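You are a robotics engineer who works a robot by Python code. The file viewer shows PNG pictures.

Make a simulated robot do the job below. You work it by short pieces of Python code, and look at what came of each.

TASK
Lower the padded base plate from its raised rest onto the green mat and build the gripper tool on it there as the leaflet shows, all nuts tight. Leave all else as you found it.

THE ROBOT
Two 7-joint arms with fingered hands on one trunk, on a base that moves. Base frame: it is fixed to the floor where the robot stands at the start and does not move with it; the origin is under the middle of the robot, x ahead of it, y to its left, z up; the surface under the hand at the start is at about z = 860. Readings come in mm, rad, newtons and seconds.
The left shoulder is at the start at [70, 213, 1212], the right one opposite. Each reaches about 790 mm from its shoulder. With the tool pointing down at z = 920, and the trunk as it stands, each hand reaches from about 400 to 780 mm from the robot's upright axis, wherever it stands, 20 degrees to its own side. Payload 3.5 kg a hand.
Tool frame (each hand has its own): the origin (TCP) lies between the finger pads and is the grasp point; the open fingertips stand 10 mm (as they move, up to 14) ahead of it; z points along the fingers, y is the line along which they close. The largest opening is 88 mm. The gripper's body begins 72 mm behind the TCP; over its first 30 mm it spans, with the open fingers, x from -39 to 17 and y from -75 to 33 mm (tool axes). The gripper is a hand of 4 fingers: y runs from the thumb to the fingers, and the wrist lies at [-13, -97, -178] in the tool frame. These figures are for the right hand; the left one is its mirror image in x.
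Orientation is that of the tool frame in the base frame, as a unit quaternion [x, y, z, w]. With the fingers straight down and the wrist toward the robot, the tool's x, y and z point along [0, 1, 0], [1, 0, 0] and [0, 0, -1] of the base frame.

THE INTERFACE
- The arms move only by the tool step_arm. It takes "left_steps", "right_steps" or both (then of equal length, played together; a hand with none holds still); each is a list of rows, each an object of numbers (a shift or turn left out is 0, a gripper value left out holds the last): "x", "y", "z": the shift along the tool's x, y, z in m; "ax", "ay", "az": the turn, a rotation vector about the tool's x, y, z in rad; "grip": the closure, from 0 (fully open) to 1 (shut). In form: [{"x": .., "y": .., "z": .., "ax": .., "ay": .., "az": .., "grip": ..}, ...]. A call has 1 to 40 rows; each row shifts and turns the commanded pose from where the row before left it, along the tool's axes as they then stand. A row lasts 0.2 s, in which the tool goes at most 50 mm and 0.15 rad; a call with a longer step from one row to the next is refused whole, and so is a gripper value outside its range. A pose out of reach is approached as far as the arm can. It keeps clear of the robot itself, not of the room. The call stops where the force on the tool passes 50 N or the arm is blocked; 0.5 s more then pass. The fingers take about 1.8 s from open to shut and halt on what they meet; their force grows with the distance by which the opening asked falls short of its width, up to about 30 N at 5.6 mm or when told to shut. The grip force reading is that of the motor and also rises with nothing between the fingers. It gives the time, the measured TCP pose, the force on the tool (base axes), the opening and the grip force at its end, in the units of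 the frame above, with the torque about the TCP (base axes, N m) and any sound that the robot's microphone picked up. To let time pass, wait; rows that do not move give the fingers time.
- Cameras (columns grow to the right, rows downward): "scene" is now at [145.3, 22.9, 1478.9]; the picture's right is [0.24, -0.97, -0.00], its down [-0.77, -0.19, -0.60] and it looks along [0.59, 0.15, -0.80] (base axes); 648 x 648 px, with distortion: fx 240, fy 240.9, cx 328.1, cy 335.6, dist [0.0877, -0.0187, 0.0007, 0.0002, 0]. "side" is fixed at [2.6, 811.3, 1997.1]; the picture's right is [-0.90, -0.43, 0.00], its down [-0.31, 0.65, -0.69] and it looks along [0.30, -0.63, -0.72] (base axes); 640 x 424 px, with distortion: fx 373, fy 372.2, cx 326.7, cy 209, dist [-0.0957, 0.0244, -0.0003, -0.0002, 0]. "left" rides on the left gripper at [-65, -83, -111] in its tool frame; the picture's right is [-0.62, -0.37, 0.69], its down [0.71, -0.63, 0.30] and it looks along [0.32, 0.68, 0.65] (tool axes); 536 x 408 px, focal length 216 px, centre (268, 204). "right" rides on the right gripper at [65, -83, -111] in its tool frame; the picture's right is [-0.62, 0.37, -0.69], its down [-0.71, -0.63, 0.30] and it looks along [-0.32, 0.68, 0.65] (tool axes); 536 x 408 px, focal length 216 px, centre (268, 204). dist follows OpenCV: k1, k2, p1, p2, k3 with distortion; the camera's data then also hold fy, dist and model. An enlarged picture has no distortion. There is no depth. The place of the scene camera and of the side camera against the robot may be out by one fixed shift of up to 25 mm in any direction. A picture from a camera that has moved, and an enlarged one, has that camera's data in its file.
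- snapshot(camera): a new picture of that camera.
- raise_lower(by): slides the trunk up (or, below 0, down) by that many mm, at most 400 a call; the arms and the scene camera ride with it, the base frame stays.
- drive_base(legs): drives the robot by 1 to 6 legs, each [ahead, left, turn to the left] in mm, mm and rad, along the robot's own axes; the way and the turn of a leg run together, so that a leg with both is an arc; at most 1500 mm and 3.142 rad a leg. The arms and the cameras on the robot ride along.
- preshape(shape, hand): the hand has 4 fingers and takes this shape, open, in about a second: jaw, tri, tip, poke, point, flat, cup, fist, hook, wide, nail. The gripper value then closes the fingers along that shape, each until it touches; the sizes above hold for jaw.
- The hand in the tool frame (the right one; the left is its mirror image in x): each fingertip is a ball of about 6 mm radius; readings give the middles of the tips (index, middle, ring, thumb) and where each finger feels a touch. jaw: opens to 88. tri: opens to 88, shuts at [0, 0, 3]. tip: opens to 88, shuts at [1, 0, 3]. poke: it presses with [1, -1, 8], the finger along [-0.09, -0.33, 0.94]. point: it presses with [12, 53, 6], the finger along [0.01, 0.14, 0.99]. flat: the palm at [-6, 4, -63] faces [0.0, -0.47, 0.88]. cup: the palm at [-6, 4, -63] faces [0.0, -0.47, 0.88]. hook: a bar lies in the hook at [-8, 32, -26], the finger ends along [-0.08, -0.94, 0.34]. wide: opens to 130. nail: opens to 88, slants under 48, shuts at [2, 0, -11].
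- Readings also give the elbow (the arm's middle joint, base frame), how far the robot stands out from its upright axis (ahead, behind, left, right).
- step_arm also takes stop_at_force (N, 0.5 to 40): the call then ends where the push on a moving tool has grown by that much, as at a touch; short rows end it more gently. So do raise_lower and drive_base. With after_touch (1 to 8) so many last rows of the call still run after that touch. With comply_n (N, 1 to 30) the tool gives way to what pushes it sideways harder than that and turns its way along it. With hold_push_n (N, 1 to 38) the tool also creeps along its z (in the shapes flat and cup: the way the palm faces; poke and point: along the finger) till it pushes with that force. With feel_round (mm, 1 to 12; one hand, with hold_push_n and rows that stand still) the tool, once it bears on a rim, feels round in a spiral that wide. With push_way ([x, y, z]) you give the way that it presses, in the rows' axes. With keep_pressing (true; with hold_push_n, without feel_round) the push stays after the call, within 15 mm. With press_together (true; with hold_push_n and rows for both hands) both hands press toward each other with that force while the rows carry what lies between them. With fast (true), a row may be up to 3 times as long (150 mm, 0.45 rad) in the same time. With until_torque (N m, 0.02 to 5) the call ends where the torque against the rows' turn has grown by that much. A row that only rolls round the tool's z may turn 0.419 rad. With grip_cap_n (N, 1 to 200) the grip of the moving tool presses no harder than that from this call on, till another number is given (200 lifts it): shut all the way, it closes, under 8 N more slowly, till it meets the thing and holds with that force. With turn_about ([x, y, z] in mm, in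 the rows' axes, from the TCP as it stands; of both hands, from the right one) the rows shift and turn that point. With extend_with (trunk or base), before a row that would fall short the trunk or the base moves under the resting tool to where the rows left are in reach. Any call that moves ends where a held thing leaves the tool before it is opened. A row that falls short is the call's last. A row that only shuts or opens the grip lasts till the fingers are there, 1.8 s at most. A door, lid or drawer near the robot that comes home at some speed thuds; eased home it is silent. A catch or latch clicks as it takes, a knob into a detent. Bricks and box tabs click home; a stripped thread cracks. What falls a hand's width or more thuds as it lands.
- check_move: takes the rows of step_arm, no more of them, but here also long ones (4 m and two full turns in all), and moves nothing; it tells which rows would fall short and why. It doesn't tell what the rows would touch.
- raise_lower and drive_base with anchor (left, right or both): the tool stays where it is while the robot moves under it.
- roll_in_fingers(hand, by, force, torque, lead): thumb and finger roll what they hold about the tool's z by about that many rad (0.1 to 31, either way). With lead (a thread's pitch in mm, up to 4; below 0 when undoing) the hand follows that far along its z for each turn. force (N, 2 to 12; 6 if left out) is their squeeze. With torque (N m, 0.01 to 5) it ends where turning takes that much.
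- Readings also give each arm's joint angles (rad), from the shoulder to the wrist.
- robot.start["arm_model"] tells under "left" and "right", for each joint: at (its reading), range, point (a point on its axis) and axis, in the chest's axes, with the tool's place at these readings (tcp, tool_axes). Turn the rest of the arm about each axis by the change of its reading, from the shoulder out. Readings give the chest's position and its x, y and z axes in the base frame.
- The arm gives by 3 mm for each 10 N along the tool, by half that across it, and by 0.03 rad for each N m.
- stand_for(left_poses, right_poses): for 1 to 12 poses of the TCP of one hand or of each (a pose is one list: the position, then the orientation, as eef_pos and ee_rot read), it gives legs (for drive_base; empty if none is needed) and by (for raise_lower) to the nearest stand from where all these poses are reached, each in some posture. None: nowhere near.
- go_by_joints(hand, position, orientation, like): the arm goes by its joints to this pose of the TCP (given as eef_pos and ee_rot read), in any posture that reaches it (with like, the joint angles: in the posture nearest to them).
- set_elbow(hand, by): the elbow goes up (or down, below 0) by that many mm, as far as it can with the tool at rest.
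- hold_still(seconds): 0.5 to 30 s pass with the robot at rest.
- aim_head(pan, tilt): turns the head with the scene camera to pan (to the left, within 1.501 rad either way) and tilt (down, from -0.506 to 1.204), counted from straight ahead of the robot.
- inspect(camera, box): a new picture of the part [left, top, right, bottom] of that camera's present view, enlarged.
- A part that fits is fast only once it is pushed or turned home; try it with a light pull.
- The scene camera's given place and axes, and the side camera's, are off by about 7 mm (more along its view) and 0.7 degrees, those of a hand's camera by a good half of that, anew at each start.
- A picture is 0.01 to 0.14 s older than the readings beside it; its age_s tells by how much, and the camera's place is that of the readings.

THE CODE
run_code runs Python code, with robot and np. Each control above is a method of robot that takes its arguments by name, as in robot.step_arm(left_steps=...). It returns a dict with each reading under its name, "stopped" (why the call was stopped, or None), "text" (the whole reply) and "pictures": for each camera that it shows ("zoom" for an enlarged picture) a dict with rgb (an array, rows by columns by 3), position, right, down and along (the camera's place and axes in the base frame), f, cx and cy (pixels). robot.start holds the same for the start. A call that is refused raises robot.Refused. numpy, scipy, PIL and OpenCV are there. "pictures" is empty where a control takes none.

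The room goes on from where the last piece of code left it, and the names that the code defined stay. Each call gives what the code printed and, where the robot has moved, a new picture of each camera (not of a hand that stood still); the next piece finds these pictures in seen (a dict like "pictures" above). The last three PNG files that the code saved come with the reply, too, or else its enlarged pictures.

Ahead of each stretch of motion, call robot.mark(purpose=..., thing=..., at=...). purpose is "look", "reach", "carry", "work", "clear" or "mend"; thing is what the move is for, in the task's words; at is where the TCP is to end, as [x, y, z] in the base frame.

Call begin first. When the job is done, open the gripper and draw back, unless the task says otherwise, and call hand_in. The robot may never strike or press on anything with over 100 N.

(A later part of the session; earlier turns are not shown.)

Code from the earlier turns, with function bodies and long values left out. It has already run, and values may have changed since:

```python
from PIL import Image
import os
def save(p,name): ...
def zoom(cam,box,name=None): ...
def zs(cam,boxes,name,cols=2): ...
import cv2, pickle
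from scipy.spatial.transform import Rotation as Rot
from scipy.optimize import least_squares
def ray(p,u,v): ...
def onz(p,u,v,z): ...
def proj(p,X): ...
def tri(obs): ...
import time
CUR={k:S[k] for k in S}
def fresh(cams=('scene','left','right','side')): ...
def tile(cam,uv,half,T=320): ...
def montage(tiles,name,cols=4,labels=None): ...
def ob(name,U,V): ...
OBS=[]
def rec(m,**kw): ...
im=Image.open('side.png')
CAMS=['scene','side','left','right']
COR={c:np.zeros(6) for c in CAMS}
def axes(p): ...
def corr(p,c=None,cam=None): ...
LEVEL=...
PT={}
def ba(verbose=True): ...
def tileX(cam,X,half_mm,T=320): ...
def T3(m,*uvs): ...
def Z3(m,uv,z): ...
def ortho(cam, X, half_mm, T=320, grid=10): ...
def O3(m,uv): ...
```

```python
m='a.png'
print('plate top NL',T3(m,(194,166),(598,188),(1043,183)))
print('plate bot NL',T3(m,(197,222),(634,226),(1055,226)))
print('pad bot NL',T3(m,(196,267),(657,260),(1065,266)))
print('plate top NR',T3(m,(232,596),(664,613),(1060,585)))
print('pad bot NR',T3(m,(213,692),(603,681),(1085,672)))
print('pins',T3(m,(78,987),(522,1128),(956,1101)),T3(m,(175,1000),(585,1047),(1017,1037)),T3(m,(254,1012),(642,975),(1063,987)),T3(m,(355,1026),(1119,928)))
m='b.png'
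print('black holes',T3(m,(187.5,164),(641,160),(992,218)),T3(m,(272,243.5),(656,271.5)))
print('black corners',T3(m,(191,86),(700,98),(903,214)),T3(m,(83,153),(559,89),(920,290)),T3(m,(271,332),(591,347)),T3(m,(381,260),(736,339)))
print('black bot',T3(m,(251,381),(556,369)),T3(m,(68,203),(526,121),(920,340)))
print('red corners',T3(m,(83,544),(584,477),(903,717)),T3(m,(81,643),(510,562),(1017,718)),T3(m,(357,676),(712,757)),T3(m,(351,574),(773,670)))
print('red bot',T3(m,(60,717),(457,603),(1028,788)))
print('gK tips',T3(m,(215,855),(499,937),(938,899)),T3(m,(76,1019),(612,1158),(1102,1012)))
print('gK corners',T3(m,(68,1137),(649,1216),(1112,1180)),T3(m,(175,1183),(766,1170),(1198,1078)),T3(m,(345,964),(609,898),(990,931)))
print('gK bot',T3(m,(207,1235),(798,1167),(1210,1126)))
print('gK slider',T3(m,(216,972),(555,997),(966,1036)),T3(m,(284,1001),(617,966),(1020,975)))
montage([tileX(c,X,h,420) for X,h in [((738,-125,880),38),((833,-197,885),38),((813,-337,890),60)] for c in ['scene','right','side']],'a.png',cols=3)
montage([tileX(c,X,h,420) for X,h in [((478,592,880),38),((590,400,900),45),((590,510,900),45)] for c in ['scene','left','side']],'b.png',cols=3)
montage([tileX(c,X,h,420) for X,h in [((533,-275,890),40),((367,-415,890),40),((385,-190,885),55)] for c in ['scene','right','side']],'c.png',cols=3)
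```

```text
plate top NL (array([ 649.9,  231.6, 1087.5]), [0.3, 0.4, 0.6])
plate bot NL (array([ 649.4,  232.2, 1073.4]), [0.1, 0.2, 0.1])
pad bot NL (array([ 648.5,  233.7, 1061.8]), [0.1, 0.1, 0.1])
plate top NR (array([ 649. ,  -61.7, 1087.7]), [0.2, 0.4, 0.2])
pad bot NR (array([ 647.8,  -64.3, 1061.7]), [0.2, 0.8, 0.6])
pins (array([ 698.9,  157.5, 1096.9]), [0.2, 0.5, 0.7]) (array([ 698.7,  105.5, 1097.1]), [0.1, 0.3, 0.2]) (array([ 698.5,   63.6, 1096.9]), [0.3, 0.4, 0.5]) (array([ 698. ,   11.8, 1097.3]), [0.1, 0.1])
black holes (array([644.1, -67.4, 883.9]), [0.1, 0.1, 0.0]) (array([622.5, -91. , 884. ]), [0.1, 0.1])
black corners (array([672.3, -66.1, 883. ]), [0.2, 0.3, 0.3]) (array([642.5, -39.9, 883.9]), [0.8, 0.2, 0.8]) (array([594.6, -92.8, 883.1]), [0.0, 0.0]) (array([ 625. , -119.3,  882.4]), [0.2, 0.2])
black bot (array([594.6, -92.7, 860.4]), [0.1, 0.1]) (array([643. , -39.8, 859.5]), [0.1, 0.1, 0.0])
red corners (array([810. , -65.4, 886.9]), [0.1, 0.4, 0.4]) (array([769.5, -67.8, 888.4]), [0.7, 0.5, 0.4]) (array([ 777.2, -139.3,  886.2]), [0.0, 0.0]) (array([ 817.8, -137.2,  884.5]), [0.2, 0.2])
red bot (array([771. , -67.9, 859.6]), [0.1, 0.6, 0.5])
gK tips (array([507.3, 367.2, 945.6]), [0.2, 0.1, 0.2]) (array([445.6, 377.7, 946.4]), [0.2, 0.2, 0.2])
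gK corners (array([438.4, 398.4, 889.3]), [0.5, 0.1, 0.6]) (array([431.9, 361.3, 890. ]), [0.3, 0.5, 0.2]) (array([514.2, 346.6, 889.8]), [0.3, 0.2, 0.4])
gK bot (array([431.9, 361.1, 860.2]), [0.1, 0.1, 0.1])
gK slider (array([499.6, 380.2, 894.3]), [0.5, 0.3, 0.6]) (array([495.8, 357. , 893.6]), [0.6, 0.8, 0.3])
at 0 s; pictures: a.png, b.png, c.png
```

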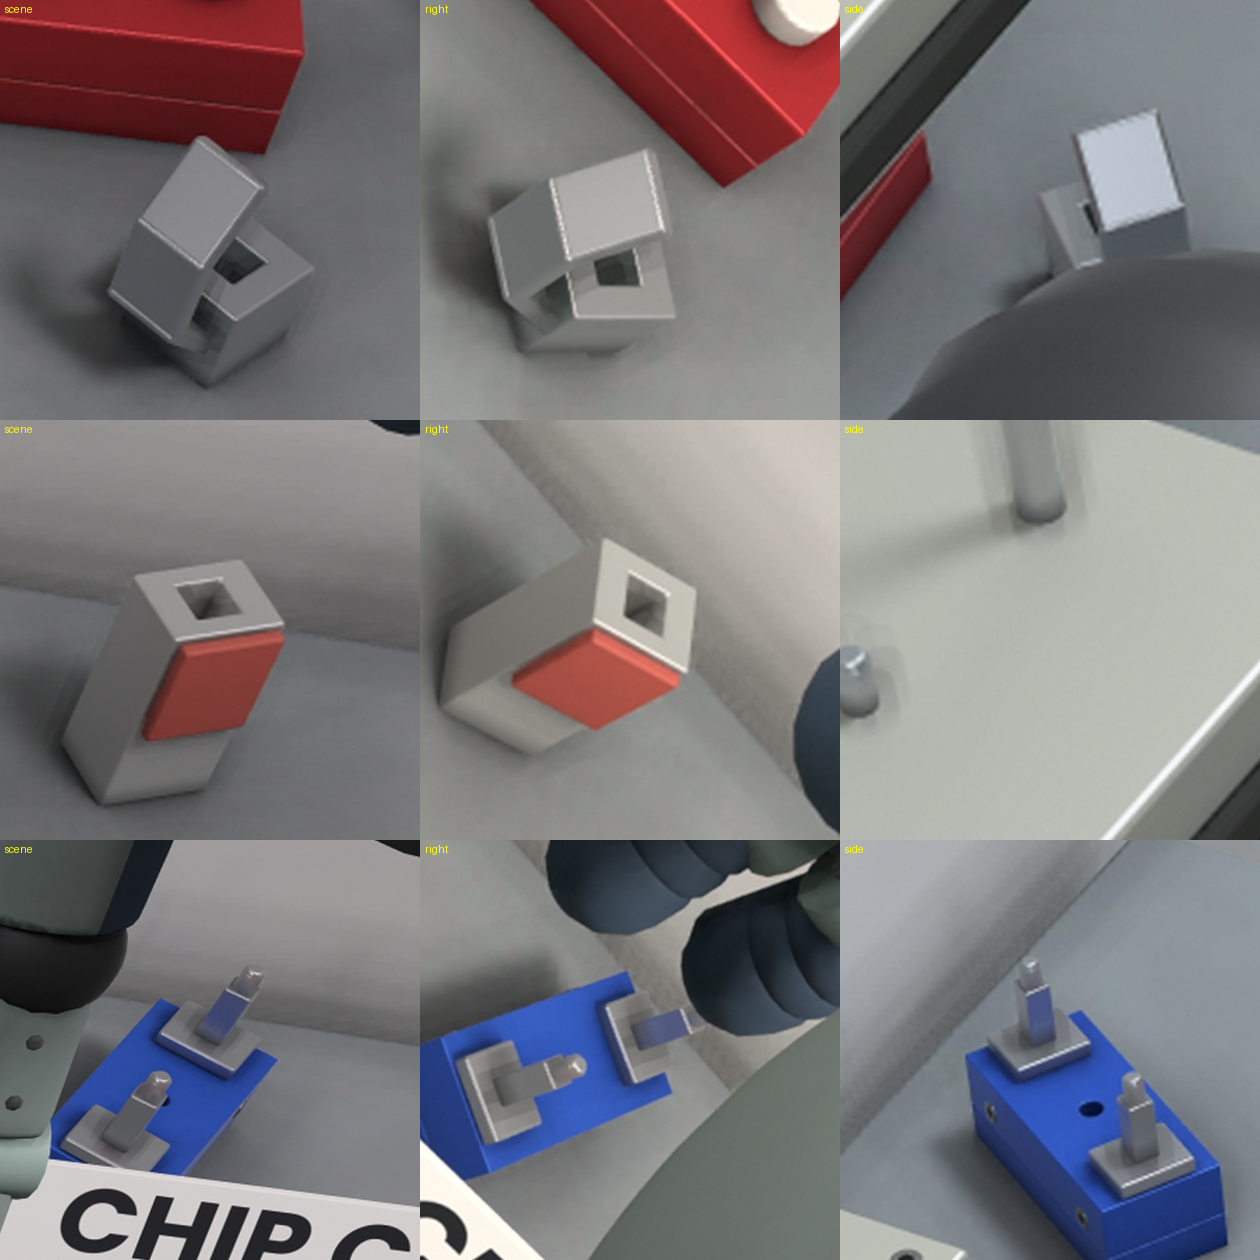

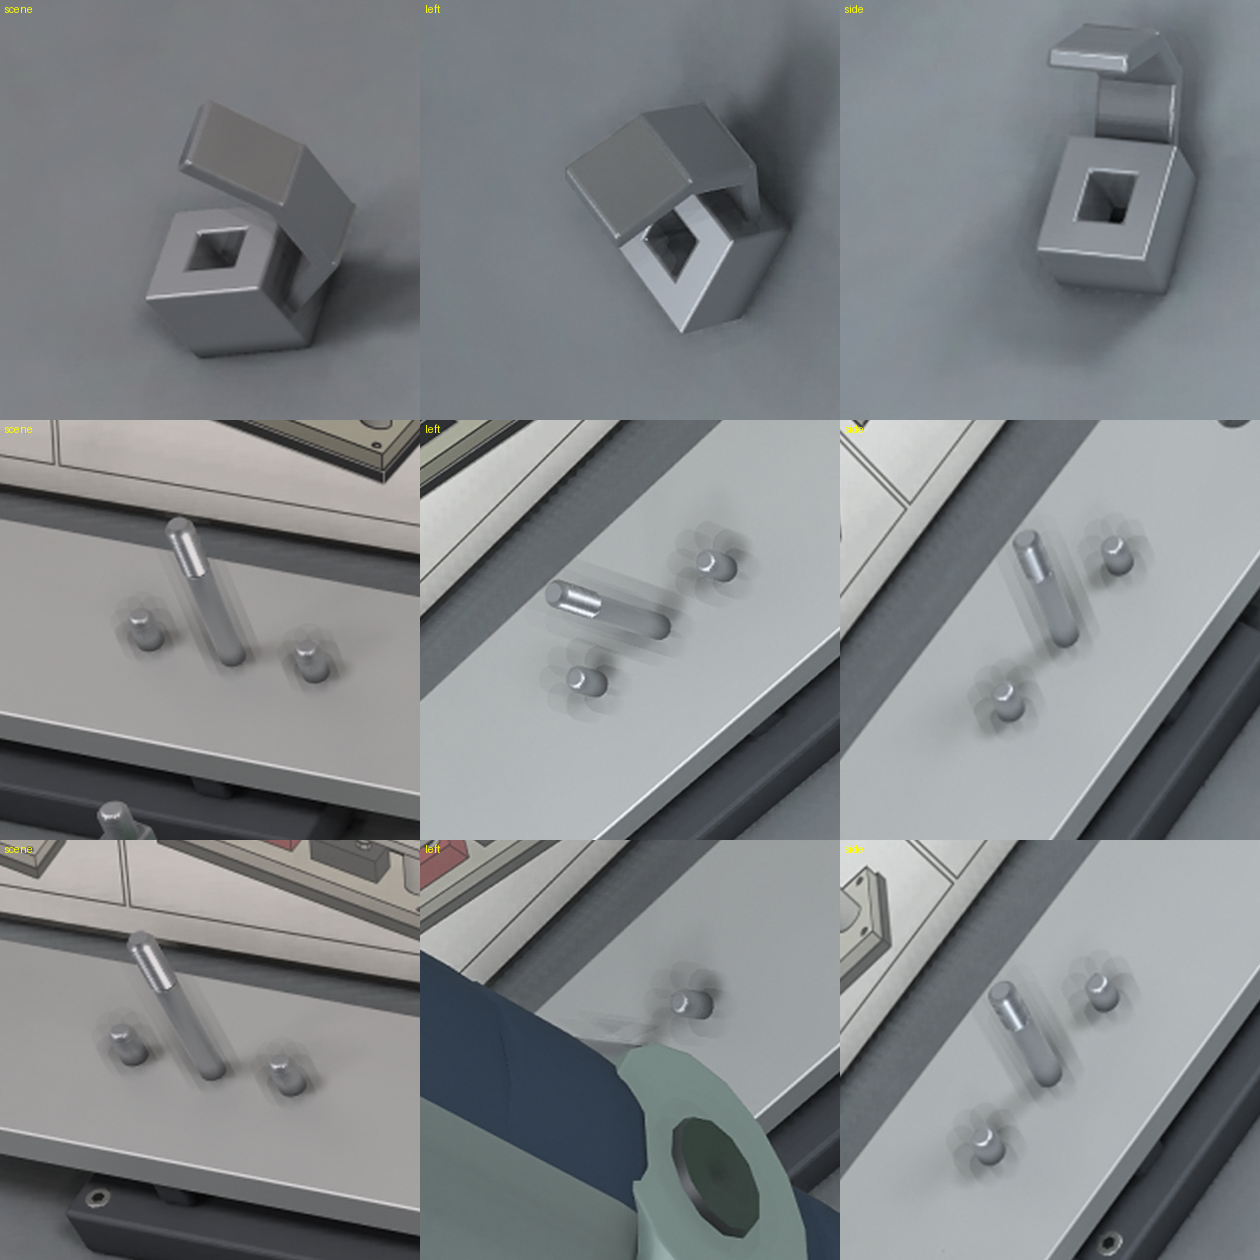

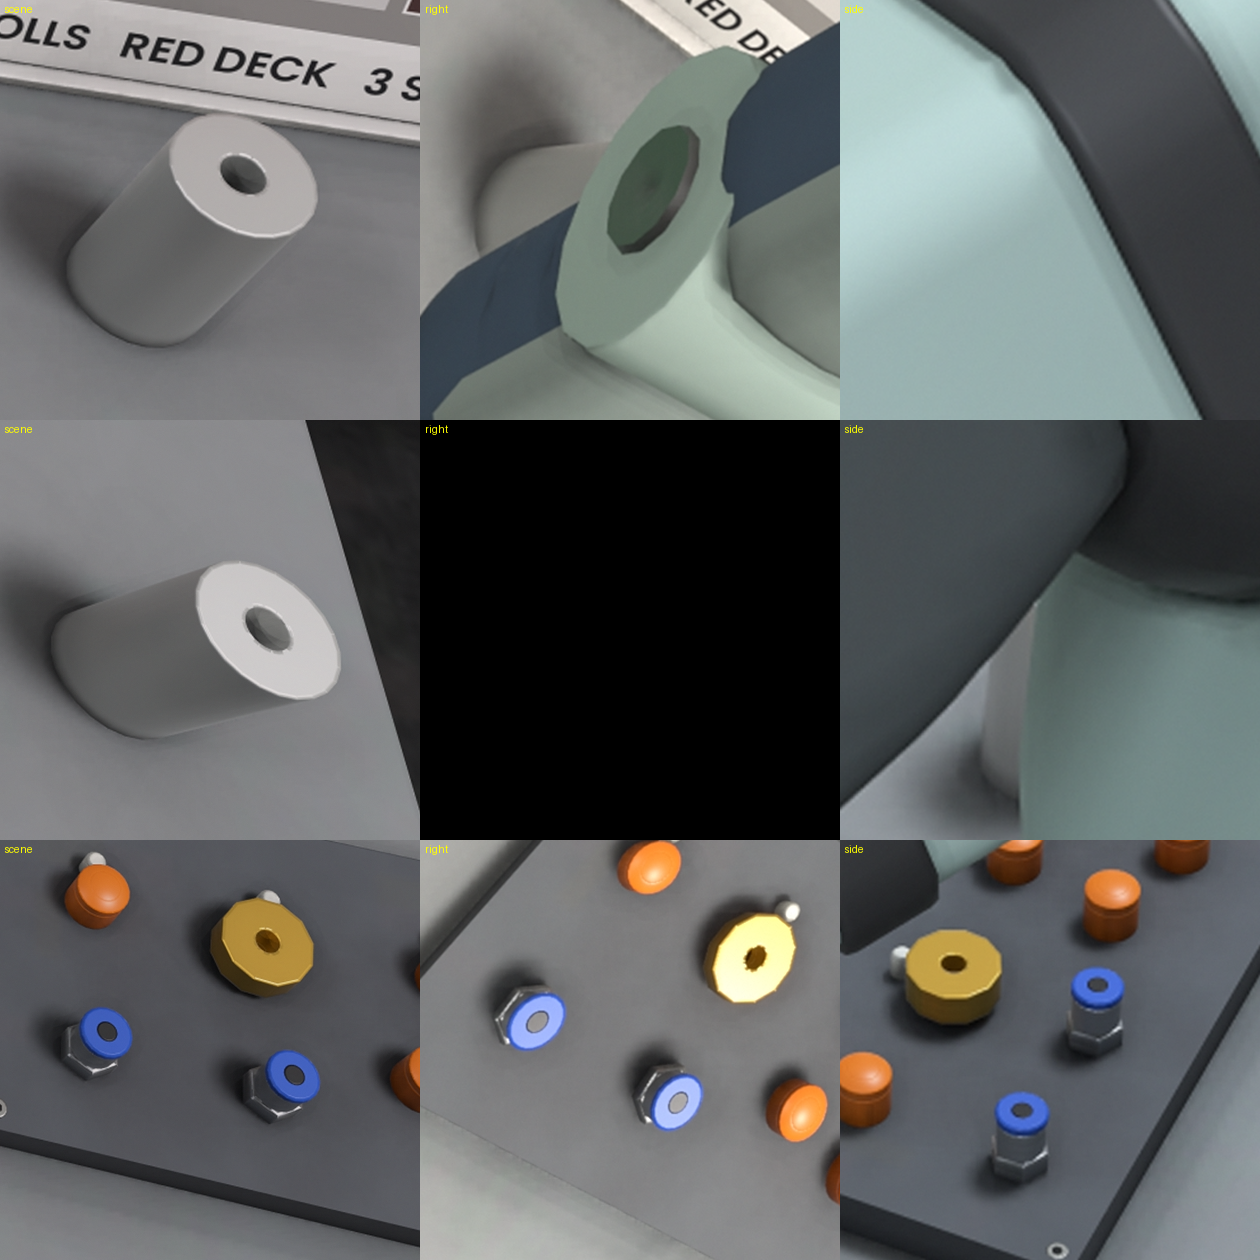

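```python
m='a.png'
print('hookR top corners',T3(m,(233,320),(573,317)),T3(m,(314,268),(675,316)))
print('hookR bot',T3(m,(209,387),(527,352)))
print('hookR hole',T3(m,(233,283),(594,284)),T3(m,(265,261),(640,286)))
print('hookR tip',T3(m,(201,137),(650,150),(1075,133)),T3(m,(264,186),(666,231),(1156,110)))
print('hookR knee',T3(m,(140,221),(552,180),(1103,231)),T3(m,(202,268),(567,260),(1184,205)),'low',T3(m,(109,291),(490,219)))
print('padA top',T3(m,(134,575),(604,538)),T3(m,(243,560),(696,590)),T3(m,(283,624),(687,671)),T3(m,(176,641),(594,620)))
print('padA hole',T3(m,(174,584),(629,571)),T3(m,(240,613),(664,637)))
print('padA bot',T3(m,(103,805),(440,705)),'pad',T3(m,(146,740),(513,683)))
print('blue tips',T3(m,(160,1078),(577,1066),(1132,1078)),T3(m,(253,970),(1032,963)))
print('blue corners',T3(m,(161,998),(628,971),(965,1055)),T3(m,(277,1059),(672,1093),(1081,1010)),T3(m,(488,1170),(1220,1166)),T3(m,(442,1037),(1104,1204)))
m='b.png'
print('hookL top',T3(m,(146,297),(682,332),(1038,248)),T3(m,(263,287),(733,238),(1143,259)),T3(m,(174,211),(1069,137)))
print('hookL hole',T3(m,(184,270),(677,282),(1075,221)),T3(m,(234,266),(698,240),(1124,223)),T3(m,(198,231),(643,238),(1088,170)))
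print('hookL tip',T3(m,(180,166),(619,244),(1050,66)),T3(m,(208,101),(566,172)))
print('hookL knee',T3(m,(283,203),(692,186),(1160,33)),T3(m,(335,264),(754,167),(1181,70)))
print('beam studs',T3(m,(178,525),(555,596),(1025,538)),T3(m,(139,939),(1002,989)))
print('beam pins',T3(m,(139,617),(576,678),(1004,691)),T3(m,(306,648),(705,561),(1113,545)),T3(m,(120,1033),(985,1136)),T3(m,(280,1062),(680,1001),(1099,982)))
m='c.png'
print('fit',T3(m,(107,1031),(537,1022),(1022,1110)),T3(m,(294,1075),(678,1103),(1098,985)))
print('cap',T3(m,(103,886),(652,866),(864,1070)),T3(m,(800,1110),(1113,886)))
for z in (905,910,915): print(z,Z3(m,(243,174),z),Z3(m,(268,629),z))
print('sp bot',Z3(m,(133,288),860),Z3(m,(117,671),860))
montage([tileX('side',(720,-430,890),45,420),tileX('side',(650,-300,930),130,420),tileX('scene',(650,-300,930),130,420),tileX('right',(650,-300,930),130,420),tileX('scene',(400,-270,885),55,420),tileX('right',(400,-270,885),55,420),tileX('scene',(720,280,1000),200,420),tileX('left',(720,280,1000),200,420),tileX('side',(720,280,1000),200,420)],'a.png',cols=3)
```

```text
hookR top corners (array([ 711.9, -130.1,  879.7]), [0.0, 0.0]) (array([ 730.6, -144.7,  877.2]), [0.2, 0.2])
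hookR bot (array([ 719.4, -132.8,  852.5]), [0.0, 0.0])
hookR hole (array([ 716.5, -128.4,  884.5]), [0.3, 0.3]) (array([ 727.1, -135.3,  880.5]), [0.1, 0.1])
hookR tip (array([ 721.7, -114.9,  914.6]), [0.1, 0.1, 0.0]) (array([ 711.6, -125.9,  915.1]), [0.1, 0.1, 0.1])
hookR knee (array([ 714. , -108.5,  899.1]), [0.2, 0.3, 0.0]) (array([ 703.5, -119.3,  900.5]), [0.2, 0.1, 0.0]) low (array([ 714.2, -107.9,  879.3]), [0.0, 0.0])
padA top (array([ 827.3, -178.1,  900.3]), [0.0, 0.0]) (array([ 843.8, -200.2,  893.9]), [0.2, 0.2]) (array([ 829. , -207.7,  892.8]), [0.0, 0.0]) (array([ 818.2, -187.5,  894.1]), [0.1, 0.1])
padA hole (array([ 827.4, -185.6,  899.6]), [0.0, 0.0]) (array([ 830.7, -200.3,  892.3]), [0.2, 0.2])
padA bot (array([ 816.3, -187.1,  852.2]), [0.5, 0.5]) pad (array([ 815.4, -189.5,  871.3]), [0.1, 0.1])
blue tips (array([ 762.4, -302.9,  921.7]), [0.2, 0.2, 0.4]) (array([ 813. , -333.7,  923.8]), [0.0, 0.0])
blue corners (array([ 834.6, -325.3,  889.3]), [0.2, 0.3, 0.1]) (array([ 814.5, -357. ,  889.6]), [0.2, 0.2, 0.1]) (array([ 742. , -311.1,  891.6]), [0.1, 0.1]) (array([ 760.4, -279.3,  894.3]), [0.8, 0.8])
hookL top (array([464.2, 597.5, 876. ]), [5.1, 7.2, 12.2]) (array([468.5, 587.1, 860.2]), [5.0, 1.1, 4.2]) (array([471.4, 583.3, 897.2]), [4.1, 4.1])
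hookL hole (array([467.3, 591. , 877.9]), [2.1, 3.5, 5.5]) (array([468.9, 585.9, 871.9]), [2.1, 0.4, 1.9]) (array([470.8, 584.7, 888. ]), [2.0, 0.6, 1.7])
hookL tip (array([472.9, 575.9, 910.3]), [3.1, 5.1, 8.2]) (array([481.4, 574.7, 915.3]), [0.4, 0.4])
hookL knee (array([470.7, 559.8, 900.8]), [0.7, 0.5, 0.3]) (array([471.2, 559.6, 880.8]), [0.3, 0.1, 0.4])
beam studs (array([589.7, 396.8, 934.6]), [0.2, 0.4, 0.3]) (array([590.1, 512.4, 934.7]), [0.1, 0.1])
beam pins (array([589.8, 416.7, 900.5]), [0.2, 0.2, 0.0]) (array([589.8, 376.8, 900.4]), [0.1, 0.1, 0.0]) (array([589.9, 532.3, 900.4]), [0.1, 0.1]) (array([590.1, 492.4, 900.5]), [0.2, 0.2, 0.1])
fit (array([ 380.2, -159.3,  893.9]), [0.1, 0.0, 0.0]) (array([ 380. , -209.5,  893.4]), [0.1, 0.1, 0.1])
cap (array([ 424.8, -158.9,  889.2]), [0.3, 0.4, 0.2]) (array([ 392.3, -248.2,  889.9]), [0.7, 0.7])
905 [ 533.3 -275.   905. ] [ 364.7 -416.7  905. ]
910 [ 530.  -272.5  910. ] [ 362.8 -412.9  910. ]
915 [ 526.6 -270.   915. ] [ 361.  -409.2  915. ]
sp bot [ 529.4 -272.1  860. ] [ 363.4 -413.2  860. ]
at 0 s; pictures: a.png
```

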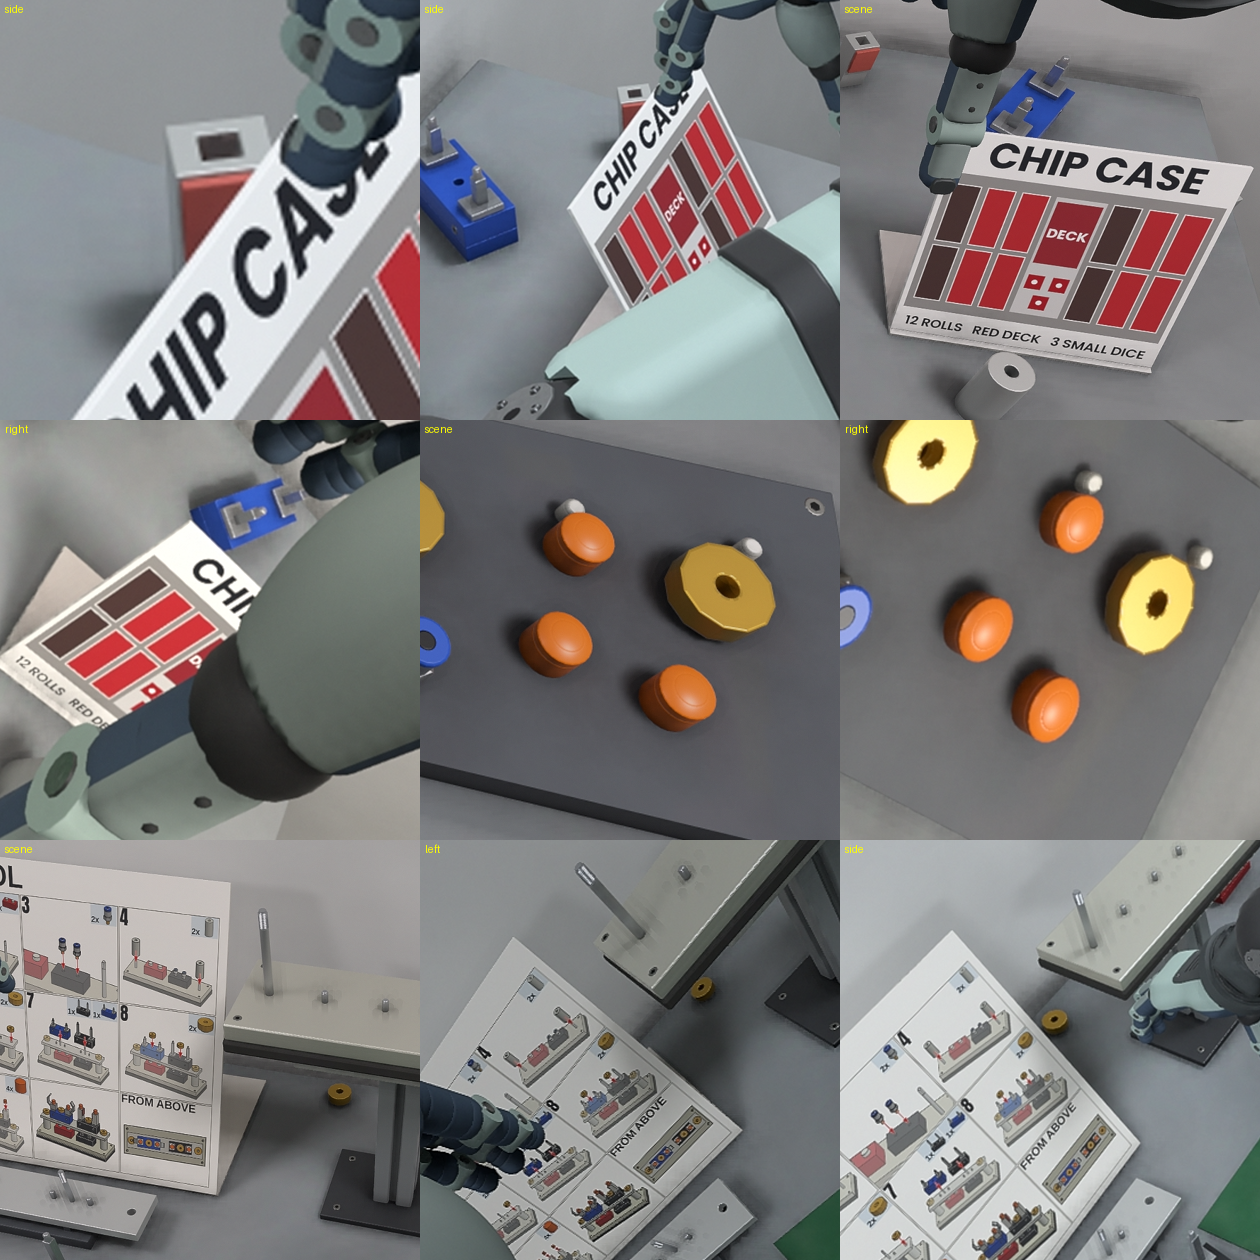

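```python
m='a.png'
print('leaflet TR',T3(m,(231,883),(514,938),(952,931)),'BR',T3(m,(218,1194),(741,1131),(1140,1142)),'back',Z3(m,(266,1080),860))
print('chip TL',T3(m,(568,207),(192,521)),'TR',T3(m,(700,70),(1253,166)),'BL',T3(m,(890,330),(0,653)),'BR',Z3(m,(1151,370),861),'back',Z3(m,(880,230),861),Z3(m,(1242,198),861))
print('padB',[Z3(m,uv,902) for uv in [(165,126),(263,114),(222,146),(176,176)]])
print('caps',T3(m,(586,538),(1077,521)),T3(m,(563,638),(984,628)),T3(m,(685,692),(1052,708)))
print('table',Z3(m,(479,60),860),Z3(m,(1199,98),860))
montage([ortho('scene',X,h,320) for X,h in [((419.6,-205.9,888),25),((418.5,-297.5,888),25),((496.1,-371.3,873.4),25),((833.6,177.2,873.3),25),((530,-272.5,910),25),((380.2,-159.3,893.9),25),((424.8,-158.9,889),25),((589.7,332.9,892),25),((476.2,372.5,890),25),((644.1,-67.4,884),25),((698.8,206.5,1162),25),((589.7,396.8,934.6),25)]],'b.png')
```

```text
leaflet TR (array([ 803. ,  271.1, 1123.9]), [0.3, 0.6, 0.3]) BR (array([653.3, 268.5, 865.5]), [1.3, 2.0, 0.8]) back [847.8 272.6 860. ]
chip TL (array([ 641.7, -214.4, 1000.2]), [0.2, 0.2]) TR (array([ 636.4, -371.5, 1003.2]), [8.3, 8.3]) BL (array([ 589. , -224.8,  843.5]), [0.2, 0.2]) BR [ 585.4 -388.7  861. ] back [ 664.  -214.2  861. ] [ 758.7 -482.9  861. ]
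padB [array([ 734.6, -438.2,  902. ]), array([ 717.5, -451. ,  902. ]), array([ 720.2, -437.3,  902. ]), array([ 724.3, -423.8,  902. ])]
caps (array([ 425.4, -260.2,  884.3]), [0.3, 0.3]) (array([ 392.8, -250.5,  886. ]), [0.1, 0.1]) (array([ 385.2, -283. ,  885.7]), [0.0, 0.0])
table [ 865.2 -472.   860. ] [ 864.3 -473.7  860. ]
at 0 s; pictures: b.png
```

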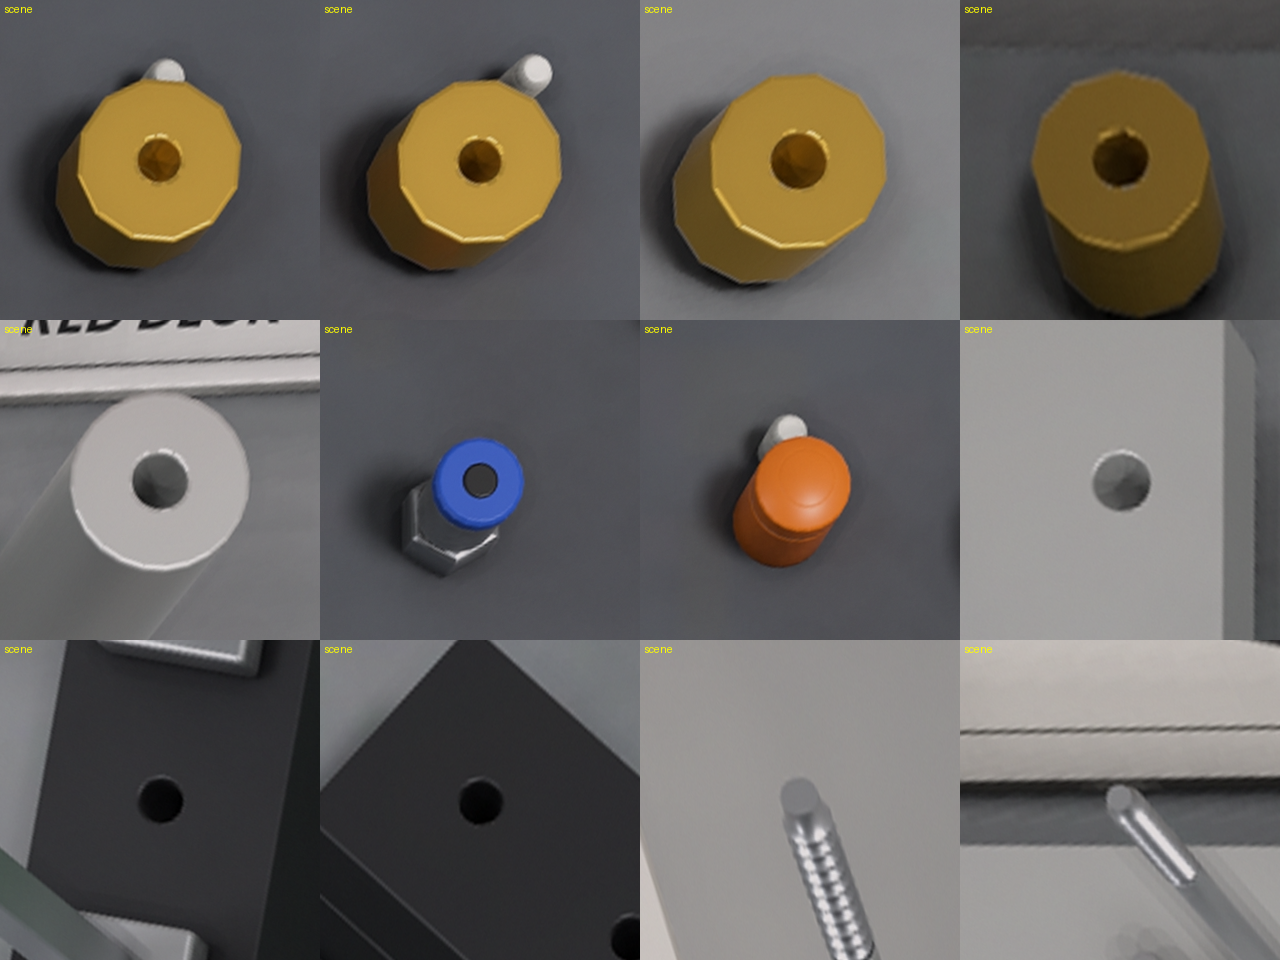

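```python
AM=robot.start['arm_model']
ST=dict(robot.start)
def Rz(a): return Rot.from_rotvec([0,0,np.radians(a)]).as_matrix()
def Ry(a): return Rot.from_rotvec([0,np.radians(a),0]).as_matrix()
def Rx(a): return Rot.from_rotvec([np.radians(a),0,0]).as_matrix()
RD=np.array([[0,1,0],[1,0,0],[0,0,-1.]])
def RT(yaw,pitch=0,roll=0):
    # yaw: heading of tool y; pitch>0: fingers lean forward; roll about tool y
    return Rz(yaw)@Ry(-pitch)@Rx(roll)@RD
def pose(h,s=None):
    s=s or ST
    return np.array(s[h+'_eef_pos'],float),Rot.from_quat(s[h+'_ee_rot']).as_matrix()
def yawof(R): return np.degrees(np.arctan2(R[1,1],R[0,1]))
def chest(s=None):
    s=s or ST
    return np.array(s['chest position'],float),np.array(s['chest axes'],float).T
def fk(h,q,ch=None):
    m=AM[h]; R=np.eye(3); t=np.zeros(3); pts=[];axs=[]
    for i in range(7):
        p=np.array(m['point'][i]);a=np.array(m['axis'][i]);a=a/np.linalg.norm(a)
        pts.append(R@p+t);axs.append(R@a)
        Ri=Rot.from_rotvec(a*(q[i]-m['at'][i])).as_matrix()
        t=t+R@(p-Ri@p); R=R@Ri
    P=R@np.array(m['tcp'])+t; Rt=R@np.array(m['tool_axes']).T
    c,C=ch or chest()
    return C@P+c,C@Rt,np.array(pts)@C.T+c,np.array(axs)@C.T
def ik(h,P,R,q0,ch=None,it=80):
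    q=np.array(q0,float); lo,hi=np.array(AM[h]['range']).T
    for _ in range(it):
        p,r,pts,axs=fk(h,q,ch)
        e=np.concatenate([(P-p)/200,Rot.from_matrix(R@r.T).as_rotvec()])
        if np.linalg.norm(e)<1e-4: break
        J=np.concatenate([np.cross(axs,p-pts).T/200,axs.T])
        w=np.ones(7)
        for k in range(3):
            dq=w*(( J*w).T@np.linalg.solve((J*w)@(J*w).T+1e-3*np.eye(6),e))
            bad=((q+dq>hi-.02)&(dq>0))|((q+dq<lo+.02)&(dq<0))
            if not (bad&(w>0)).any(): break
            w[bad]=0
        n=np.abs(dq).max()
        q=np.clip(q+dq*min(1,0.2/max(n,1e-9)),lo,hi)
    return q,np.linalg.norm(e[:3])*200,np.degrees(np.linalg.norm(e[3:]))
def row(p0,R0,p1,R1,g=None):
    d=R0.T@(p1-p0)/1000; a=Rot.from_matrix(R0.T@R1).as_rotvec()
    r=dict(x=float(d[0]),y=float(d[1]),z=float(d[2]),ax=float(a[0]),ay=float(a[1]),az=float(a[2]))
    if g is not None: r['grip']=float(np.clip(g,0,1))
    return r
def chk(h,wps,pr=True):
    p,R=pose(h); rows=[]
    for w in wps:
        rows.append(row(p,R,np.array(w[0],float),w[1])); p,R=np.array(w[0],float),w[1]
    r=robot.check_move(**{h+'_steps':rows})
    if pr: print(h,r['text'])
    return r
r=chk('left',[((698,205,1202),RT(0)),((698,205,1130),RT(0)),((560,215,1145),RT(0)),((460,225,930),RT(0))])
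print(r.keys())
chk('right',[((698,-35,1202),RT(0)),((698,-35,1130),RT(0)),((560,-25,1145),RT(0)),((460,-15,930),RT(0))])
for h,P,y in [('left',(698,205,1130),0),('right',(698,-35,1130),0),('right',(460,-15,930),0),('right',(460,227,980),0),('right',(460,227,980),45),('right',(380,-160,885),0),('right',(793,-102,875),0),('right',(828,-193,885),0),('right',(460,190,1030),0)]:
    q,e,a=ik(h,np.array(P,float),RT(y),ST[h+'_joint angles']); print(h,P,y,np.round(q,2).tolist(),round(e,1),round(a,1),fk(h,q)[2][3])
```

```text
left every row is in reach
left fingertips at the last pose, as now bent (base frame): [[508.0, 220.0, 929.0], [509.0, 234.0, 928.0], [509.0, 248.0, 931.0], [409.0, 225.0, 930.0]]
dict_keys(['stopped', 'text', 'every row is in reach', 'left fingertips at the last pose, as now bent (base frame)', 'pictures'])
right every row is in reach
right fingertips at the last pose, as now bent (base frame): [[508.0, -10.0, 928.0], [509.0, -24.0, 927.0], [509.0, -38.0, 930.0], [409.0, -15.0, 929.0]]
left (698, 205, 1130) 0 [2.18, -0.17, -0.55, 0.95, -0.63, -0.49, 0.52] 0.0 0.0 [ 324.1  177.  1359.8]
right (698, -35, 1130) 0 [2.06, -0.24, 0.52, 0.61, 0.71, -0.65, -0.33] 0.0 0.0 [ 331.9 -129.7 1322.7]
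right (460, -15, 930) 0 [2.15, -0.14, 0.75, 1.99, 0.82, 0.36, 0.44] 0.0 0.0 [ 324. -153. 1352.]
right (460, 227, 980) 0 [1.16, 0.38, 1.87, 1.93, 0.91, 0.77, -0.7] 132.3 33.0 [ 334.1 -295.3 1103.7]
right (460, 227, 980) 45 [1.87, -0.33, 1.21, 1.27, 0.79, 0.1, -0.66] 0.0 0.0 [ 331.5  -91.1 1280. ]
right (380, -160, 885) 0 [2.83, 0.38, 0.84, 2.04, 0.91, -0.31, -0.11] 328.7 5.4 [ 174.4 -301.  1474.2]
right (793, -102, 875) 0 [1.74, 0.02, 0.57, 0.99, 0.53, 0.16, -0.31] 95.5 11.4 [ 365.4 -203.7 1237.3]
right (828, -193, 885) 0 [1.75, 0.15, 0.54, 0.97, 0.48, 0.18, -0.46] 109.4 15.8 [ 364.1 -241.1 1238.1]
right (460, 190, 1030) 0 [1.49, 0.38, 1.67, 1.92, 0.91, 0.6, -0.43] 104.3 31.5 [ 354.6 -294.3 1189.9]
at 0 s; pictures: scene, side
```

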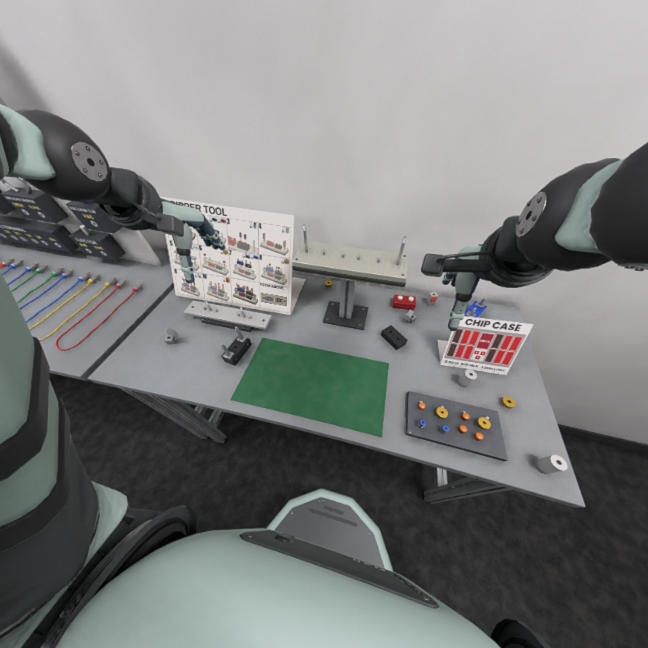

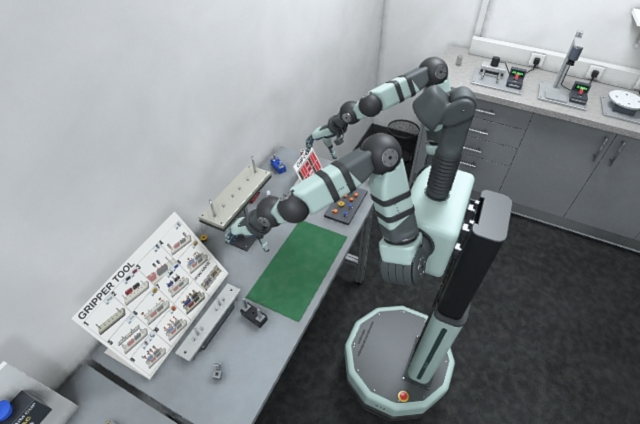

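```python
_AMn={h:dict(p=np.array(AM[h]['point'],float),a=np.array(AM[h]['axis'],float)/np.linalg.norm(AM[h]['axis'],axis=1)[:,None],at=np.array(AM[h]['at']),tcp=np.array(AM[h]['tcp']),Rt=axes(dict(zip(['right','down','along'],np.array(AM[h]['tool_axes'])))),rng=np.array(AM[h]['range'])) for h in AM}
def _rod(a,t):
    K=np.array([[0,-a[2],a[1]],[a[2],0,-a[0]],[-a[1],a[0],0]]); return np.eye(3)+np.sin(t)*K+(1-np.cos(t))*K@K
def fk(h,q,ch=None):
    m=_AMn[h]; R=np.eye(3); t=np.zeros(3); pts=np.zeros((7,3));axs=np.zeros((7,3))
    for i in range(7):
        p=m['p'][i];a=m['a'][i]
        pts[i]=R@p+t;axs[i]=R@a
        Ri=_rod(a,q[i]-m['at'][i]); t=t+R@(p-Ri@p); R=R@Ri
    c,C=ch or chest()
    return C@(R@m['tcp']+t)+c,C@R@m['Rt'],pts@C.T+c,axs@C.T
def ik(h,P,R,q0,ch=None,it=60,mg=0.03):
    ch=ch or chest()
    q=np.array(q0,float); lo,hi=_AMn[h]['rng'].T; lo=lo+mg;hi=hi-mg
    for _ in range(it):
        p,r,pts,axs=fk(h,q,ch)
        e=np.concatenate([(P-p)/200,cv2.Rodrigues(R@r.T)[0][:,0]])
        if np.linalg.norm(e)<5e-4: break
        J=np.concatenate([np.cross(axs,p-pts).T/200,axs.T]); w=np.ones(7)
        for k in range(3):
            Jw=J*w; dq=Jw.T@np.linalg.solve(Jw@Jw.T+2e-3*np.eye(6),e)
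            bad=((q>=hi-1e-6)&(dq>0))|((q<=lo+1e-6)&(dq<0))
            if not bad.any(): break
            w[bad]=0
        q=np.clip(q+dq*min(1,0.3/max(np.abs(dq).max(),1e-9)),lo,hi)
    return q,np.linalg.norm(e[:3])*200,np.degrees(np.linalg.norm(e[3:]))
Q0={'right':[[2.1,0.1,0.7,1.6,0.8,0.1,0],[1.3,0.5,1.2,1.4,0.5,0.3,0]],'left':[[2.1,0.1,-0.7,1.6,-0.8,0.1,0],[1.3,0.5,-1.2,1.4,-0.5,0.3,0]]}
def reach(h,P,R,base=(0,0,0),dz=0):
    ch=(np.array([base[0]+1,base[1],1211+dz]),Rz(base[2]))
    for q0 in Q0[h]:
        q,e,a=ik(h,np.array(P,float),R,q0,ch)
        if e<1 and a<0.5: return q
    return None
t0=time.time()
xs=range(800,299,-50); ys=range(300,-501,-50)
for z,dz,yaw in [(875,0,0),(875,-120,0),(1000,0,0),(1000,0,45),(1000,0,90)]:
    print('z',z,'dz',dz,'yaw',yaw); print('     '+' '.join('%4d'%y for y in ys))
    for x in xs: print('%4d '%x+' '.join('   #' if reach('right',(x,y,z),RT(yaw),dz=dz) is not None else '   .' for y in ys))
print(time.time()-t0)
```

```text
z 875 dz 0 yaw 0
      300  250  200  150  100   50    0  -50 -100 -150 -200 -250 -300 -350 -400 -450 -500
 800    .    .    .    .    .    .    .    .    .    .    .    .    .    .    .    .    .
 750    .    .    .    .    .    .    .    .    .    .    .    .    .    .    .    .    .
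 700    .    .    .    .    .    .    #    #    #    #    #    #    #    #    #    .    .
 650    .    .    .    .    .    #    #    #    #    #    #    #    #    #    #    #    #
 600    .    .    .    .    #    #    #    #    #    #    #    #    #    #    #    #    #
 550    .    .    .    #    #    #    #    #    #    #    #    #    #    #    #    #    #
 500    .    .    .    #    #    #    #    #    #    #    #    #    #    #    #    #    #
 450    .    .    #    #    #    #    #    #    #    #    #    #    #    #    #    #    #
 400    .    .    #    .    #    #    #    #    #    #    #    #    #    #    #    #    #
 350    .    .    .    .    .    #    #    #    #    #    #    #    #    #    #    #    #
 300    .    .    .    .    .    .    .    .    .    .    .    .    .    #    #    #    #
z 875 dz -120 yaw 0
      300  250  200  150  100   50    0  -50 -100 -150 -200 -250 -300 -350 -400 -450 -500
 800    .    .    .    .    .    .    .    .    .    .    .    .    .    .    .    .    .
 750    .    .    .    .    .    .    .    .    .    #    #    #    .    .    .    .    .
 700    .    .    .    .    .    .    #    #    #    #    #    #    #    #    #    #    .
 650    .    .    .    .    #    #    #    #    #    #    #    #    #    #    #    #    #
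 600    .    .    .    .    #    #    #    #    #    #    #    #    #    #    #    #    #
 550    .    .    .    #    #    #    #    #    #    #    #    #    #    #    #    #    #
 500    .    .    .    #    #    #    #    #    #    #    #    #    #    #    #    #    #
 450    .    .    .    #    #    #    #    #    #    #    #    #    #    #    #    #    #
 400    .    .    .    .    #    #    #    #    #    #    .    #    #    #    #    #    #
 350    .    .    .    .    #    #    #    .    .    .    .    .    .    .    #    #    #
 300    .    .    .    .    .    #    #    .    .    .    .    .    .    .    #    #    #
z 1000 dz 0 yaw 0
      300  250  200  150  100   50    0  -50 -100 -150 -200 -250 -300 -350 -400 -450 -500
 800    .    .    .    .    .    .    .    .    .    .    .    .    .    .    .    .    .
 750    .    .    .    .    .    .    .    .    .    #    #    #    .    .    .    .    .
 700    .    .    .    .    .    .    #    #    #    #    #    #    #    #    #    #    .
 650    .    .    .    .    #    #    #    #    #    #    #    #    #    #    #    #    #
 600    .    .    .    .    #    #    #    #    #    #    #    #    #    #    #    #    #
 550    .    .    .    .    #    #    #    #    #    #    #    #    #    #    #    #    #
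 500    .    .    .    #    #    #    #    #    #    #    #    #    #    #    #    #    #
 450    .    .    .    #    #    #    #    #    #    #    #    #    #    #    #    #    #
 400    .    .    .    .    #    #    #    #    #    #    .    #    #    #    #    #    #
 350    .    .    .    .    #    #    #    .    .    .    .    .    .    .    #    #    #
 300    .    .    .    .    .    #    #    .    .    .    .    .    .    .    #    #    #
z 1000 dz 0 yaw 45
      300  250  200  150  100   50    0  -50 -100 -150 -200 -250 -300 -350 -400 -450 -500
 800    .    .    .    .    .    .    .    .    .    .    .    .    .    .    .    .    .
 750    .    .    .    .    .    .    .    .    .    .    .    .    .    .    .    .    .
 700    .    .    .    .    .    .    #    #    #    #    #    #    .    .    .    .    .
 650    .    .    .    .    #    #    #    #    #    #    #    #    #    #    #    .    .
 600    .    .    .    #    #    #    #    #    #    #    #    #    #    #    #    #    .
 550    .    .    #    #    #    #    #    #    #    #    #    #    #    #    #    #    #
 500    .    .    #    #    #    #    #    #    #    #    #    #    #    #    #    #    #
 450    .    #    #    #    #    #    #    #    #    #    #    #    #    #    #    #    #
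 400    .    #    #    #    #    #    #    #    #    #    #    #    #    #    #    #    #
 350    .    .    #    #    #    #    #    .    .    .    .    #    #    #    #    #    #
 300    .    .    #    #    #    #    .    .    .    .    .    .    .    #    #    #    #
z 1000 dz 0 yaw 90
      300  250  200  150  100   50    0  -50 -100 -150 -200 -250 -300 -350 -400 -450 -500
 800    .    .    .    .    .    .    .    .    .    .    .    .    .    .    .    .    .
 750    .    .    .    .    .    .    .    .    .    .    .    .    .    .    .    .    .
 700    .    .    .    .    .    .    .    .    .    .    .    .    .    .    .    .    .
 650    .    .    .    .    .    .    .    .    .    .    .    .    .    .    .    .    .
 600    .    .    .    .    #    #    #    #    #    #    #    #    #    #    .    .    .
 550    .    .    .    #    #    #    #    #    #    #    #    #    #    #    #    .    .
 500    .    .    #    #    #    #    #    #    #    #    #    #    #    #    #    #    #
 450    .    #    #    #    #    #    #    #    #    #    #    #    #    #    #    #    #
 400    .    #    #    #    #    #    #    #    #    #    #    #    #    #    #    #    #
 350    .    #    #    #    #    #    #    #    #    #    #    #    #    #    #    #    #
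 300    .    #    #    #    #    #    #    #    #    #    #    #    #    #    #    #    #
19.349549293518066
at 0 s; pictures: none, as the robot has not moved
```

```python
from scipy.spatial.transform import Slerp
LOG=[]
def show(r,hs=('left','right')):
    s='t=%.1f stopped=%s'%(r['time'],r['stopped'])
    for h in hs:
        p,R=pose(h,r)
        s+='\n %s p=%s yaw=%.2f zax=%s F=%s M=%s w=%s gf=%s'%(h,p,yawof(R),np.round(R[:,2],4).tolist(),list(map(float,r[h+'_ft_force'])),list(map(float,r[h+'_moment'])),r[h+'_grip_width'],r[h+'_gripper_force'])
    known=set(robot.start.keys())
    for k in r:
        if k not in known and not k.endswith('_rot'): s+='\n  [%s] %s'%(k,r[k])
    print(s)
def upd(r,hs=('left','right'),quiet=False):
    for k,v in r.items():
        if k!='pictures': ST[k]=v
    for c,p in r.get('pictures',{}).items():
        if c in CUR: p['cam']=c; CUR[c]=p
    LOG.append(r['text'])
    if not quiet: show(r,hs)
    return r
def dense(p0,R0,wps,rad=40,n=400):
    P=[np.array(p0,float)]+[np.array(w[0],float) for w in wps]
    Rs=[R0]
    for w in wps: Rs.append(w[1] if len(w)>1 and w[1] is not None else Rs[-1])
    K=len(P)-1; sl=Slerp(np.arange(K+1),Rot.from_matrix(np.array(Rs)))
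    pts=[];us=[]
    L=[np.linalg.norm(P[i+1]-P[i]) for i in range(K)]
    def at(u):
        i=min(int(u),K-1); return P[i]+(u-i)*(P[i+1]-P[i])
    u0=0
    for i in range(1,K+1):
        if i<K:
            r=wps[i-1][3] if len(wps[i-1])>3 else rad
            a=min(0.5,r/max(L[i-1],1e-6)); b=min(0.5,r/max(L[i],1e-6))
        else: a=b=0
        for u in np.linspace(u0,i-a,60): pts.append(at(u));us.append(u)
        if i<K:
            A,B=at(i-a),at(i+b)
            for t in np.linspace(0,1,40):
                pts.append((1-t)**2*A+2*t*(1-t)*P[i]+t*t*B); us.append((1-t)**2*(i-a)+2*t*(1-t)*i+t*t*(i+b))
            u0=i+b
    us=np.clip(us,0,K)
    return np.array(pts),sl(us),us
def gripof(w): return float(np.clip(1-w/88.,0,1))
GR={'left':0.,'right':0.}
def plan(paths,v=38,w=0.12,acc=3,rad=40,start=None,n=None):
    D={}
    for h,wps in paths.items():
        p0,R0=(start or {}).get(h) or pose(h)
        pts,Rs,us=dense(p0,R0,wps,rad)
        dl=np.linalg.norm(np.diff(pts,axis=0),axis=1); da=(Rs[:-1].inv()*Rs[1:]).magnitude()
        s=np.concatenate([[0],np.cumsum(np.maximum(dl/v,da/w)+1e-9)])
        g=[GR[h]]
        for x in wps: g.append(x[2] if len(x)>2 and x[2] is not None else g[-1])
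        D[h]=(pts,Rs,us,s,g,p0,R0)
    Smax=max(d[3][-1] for d in D.values())
    N=n or (int(np.ceil(Smax+acc)) if Smax>acc else max(1,int(np.ceil(2*np.sqrt(Smax*acc)))))
    a=min(acc,N/2); t=np.arange(1,N+1,dtype=float)
    f=np.where(t<a,t*t/(2*a),np.where(t>N-a,N-a-(N-t)**2/(2*a),t-a/2))/(N-a)
    out={};poses={}
    for h,(pts,Rs,us,s,g,p,R) in D.items():
        rows=[];ps=[]
        sl=Slerp(s,Rs)
        for ff in f:
            x=min(ff*s[-1],s[-1]); p1=np.array([np.interp(x,s,pts[:,k]) for k in range(3)]); R1=sl(x).as_matrix()
            gg=np.interp(np.interp(x,s,us),np.arange(len(g)),g)
            rows.append(row(p,R,p1,R1,gg if max(g)-min(g)>1e-6 else None)); p,R=p1,R1; ps.append((p1,R1))
        out[h]=rows;poses[h]=ps
    return out,poses
def go(paths,check=True,dry=False,quiet=False,v=38,w=0.12,acc=3,rad=40,n=None,**kw):
    rows,poses=plan(paths,v,w,acc,rad,n=n)
    a={h+'_steps':r for h,r in rows.items()}
    N=len(next(iter(rows.values())))
    assert N<=40,N
    if check or dry:
        c=robot.check_move(**a)
        if dry: print(N,c['text']); return poses
        if 'every row is in reach' not in c['text'] or 'short' in c['text']:
            print(c['text']); raise RuntimeError('not in reach')
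    r=robot.step_arm(**a,**kw)
    for h in rows:
        gs=[x['grip'] for x in rows[h] if 'grip' in x]
        if gs: GR[h]=gs[-1]
    return upd(r,tuple(paths),quiet)
def grip(hs,g,**kw):
    hs=[hs] if isinstance(hs,str) else hs
    r=robot.step_arm(**{h+'_steps':[{'grip':g}] for h in hs},**kw)
    for h in hs: GR[h]=g
    return upd(r,hs)
robot.mark(purpose='reach',thing='padded base plate',at=[698,-35,1135])
r=go({'left':[((698.8,204.5,1200),RT(0),0.4,28),((698.8,204.5,1135),RT(0),0.5)],'right':[((697.7,-34.9,1200),RT(0),0.4,28),((697.7,-34.9,1135),RT(0),0.5)]})
print(r['text']); print(r['right_ee_rot'],r['right_eef_pos'])
```

```text
t=3.6 stopped=None
 left p=[ 697.2  204.8 1136.3] yaw=0.08 zax=[-0.0014, -0.0014, -1.0] F=[-0.4, 0.0, 0.6] M=[-0.01, 0.04, 0.01] w=44.2 gf=0.1
 right p=[ 699.2  -34.1 1134.6] yaw=0.00 zax=[-0.0014, 0.0014, -1.0] F=[-0.5, 0.0, 1.1] M=[-0.02, 0.03, 0.02] w=44.0 gf=0.1
  [left joints allow a turn about the tool's z of] [0.698, -1.047]
  [right joints allow a turn about the tool's z of] [0.175, -0.873]
time: 3.6
left_eef_pos: [697.2, 204.8, 1136.3]
left_ee_rot: [0.707, 0.708, -0.001, 0.0]
left_ft_force: [-0.4, 0.0, 0.6]
left_moment: [-0.01, 0.04, 0.01]
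left_grip_width: 44.2
left_gripper_force: 0.1
left_shape: jaw
left_fingertips: [[-5.7, 28.0, 2.5], [8.2, 28.1, 2.6], [23.2, 29.3, 0.1], [-0.8, -28.4, 1.6]]
left_joint angles: [2.225, -0.175, -0.515, 0.993, -0.597, -0.501, 0.487]
left_elbow: [317.0, 175.8, 1369.0]
right_eef_pos: [699.2, -34.1, 1134.6]
right_ee_rot: [0.707, 0.707, 0.0, -0.001]
right_ft_force: [-0.5, 0.0, 1.1]
right_moment: [-0.02, 0.03, 0.02]
right_grip_width: 44.0
right_gripper_force: 0.1
right_shape: jaw
right_fingertips: [[5.2, 28.7, 3.8], [-9.0, 27.0, 3.3], [-23.2, 28.9, -0.5], [0.0, -29.7, 2.9]]
right_joint angles: [2.096, -0.229, 0.518, 0.654, 0.702, -0.644, -0.312]
right_elbow: [330.6, -132.5, 1332.9]
left joints allow a turn about the tool's z of: [0.698, -1.047]
right joints allow a turn about the tool's z of: [0.175, -0.873]
trunk travel left (down, up): [-775.0, 65.0]
robot x, y, heading: [2.1, 0.6, 0.005]
stands out: [755.0, 265.0, 288.0, 276.0]
chest position: [4.1, 0.7, 1211.6]
chest axes: [[1.0, 0.0, -0.0042], [0.0, 1.0, -0.0005], [0.0042, 0.0005, 1.0]]
head pan, tilt: [0.243, 0.92]
[0.707, 0.707, 0.0, -0.001] [699.2, -34.1, 1134.6]
at 4 s; pictures: scene, right, left, side
```

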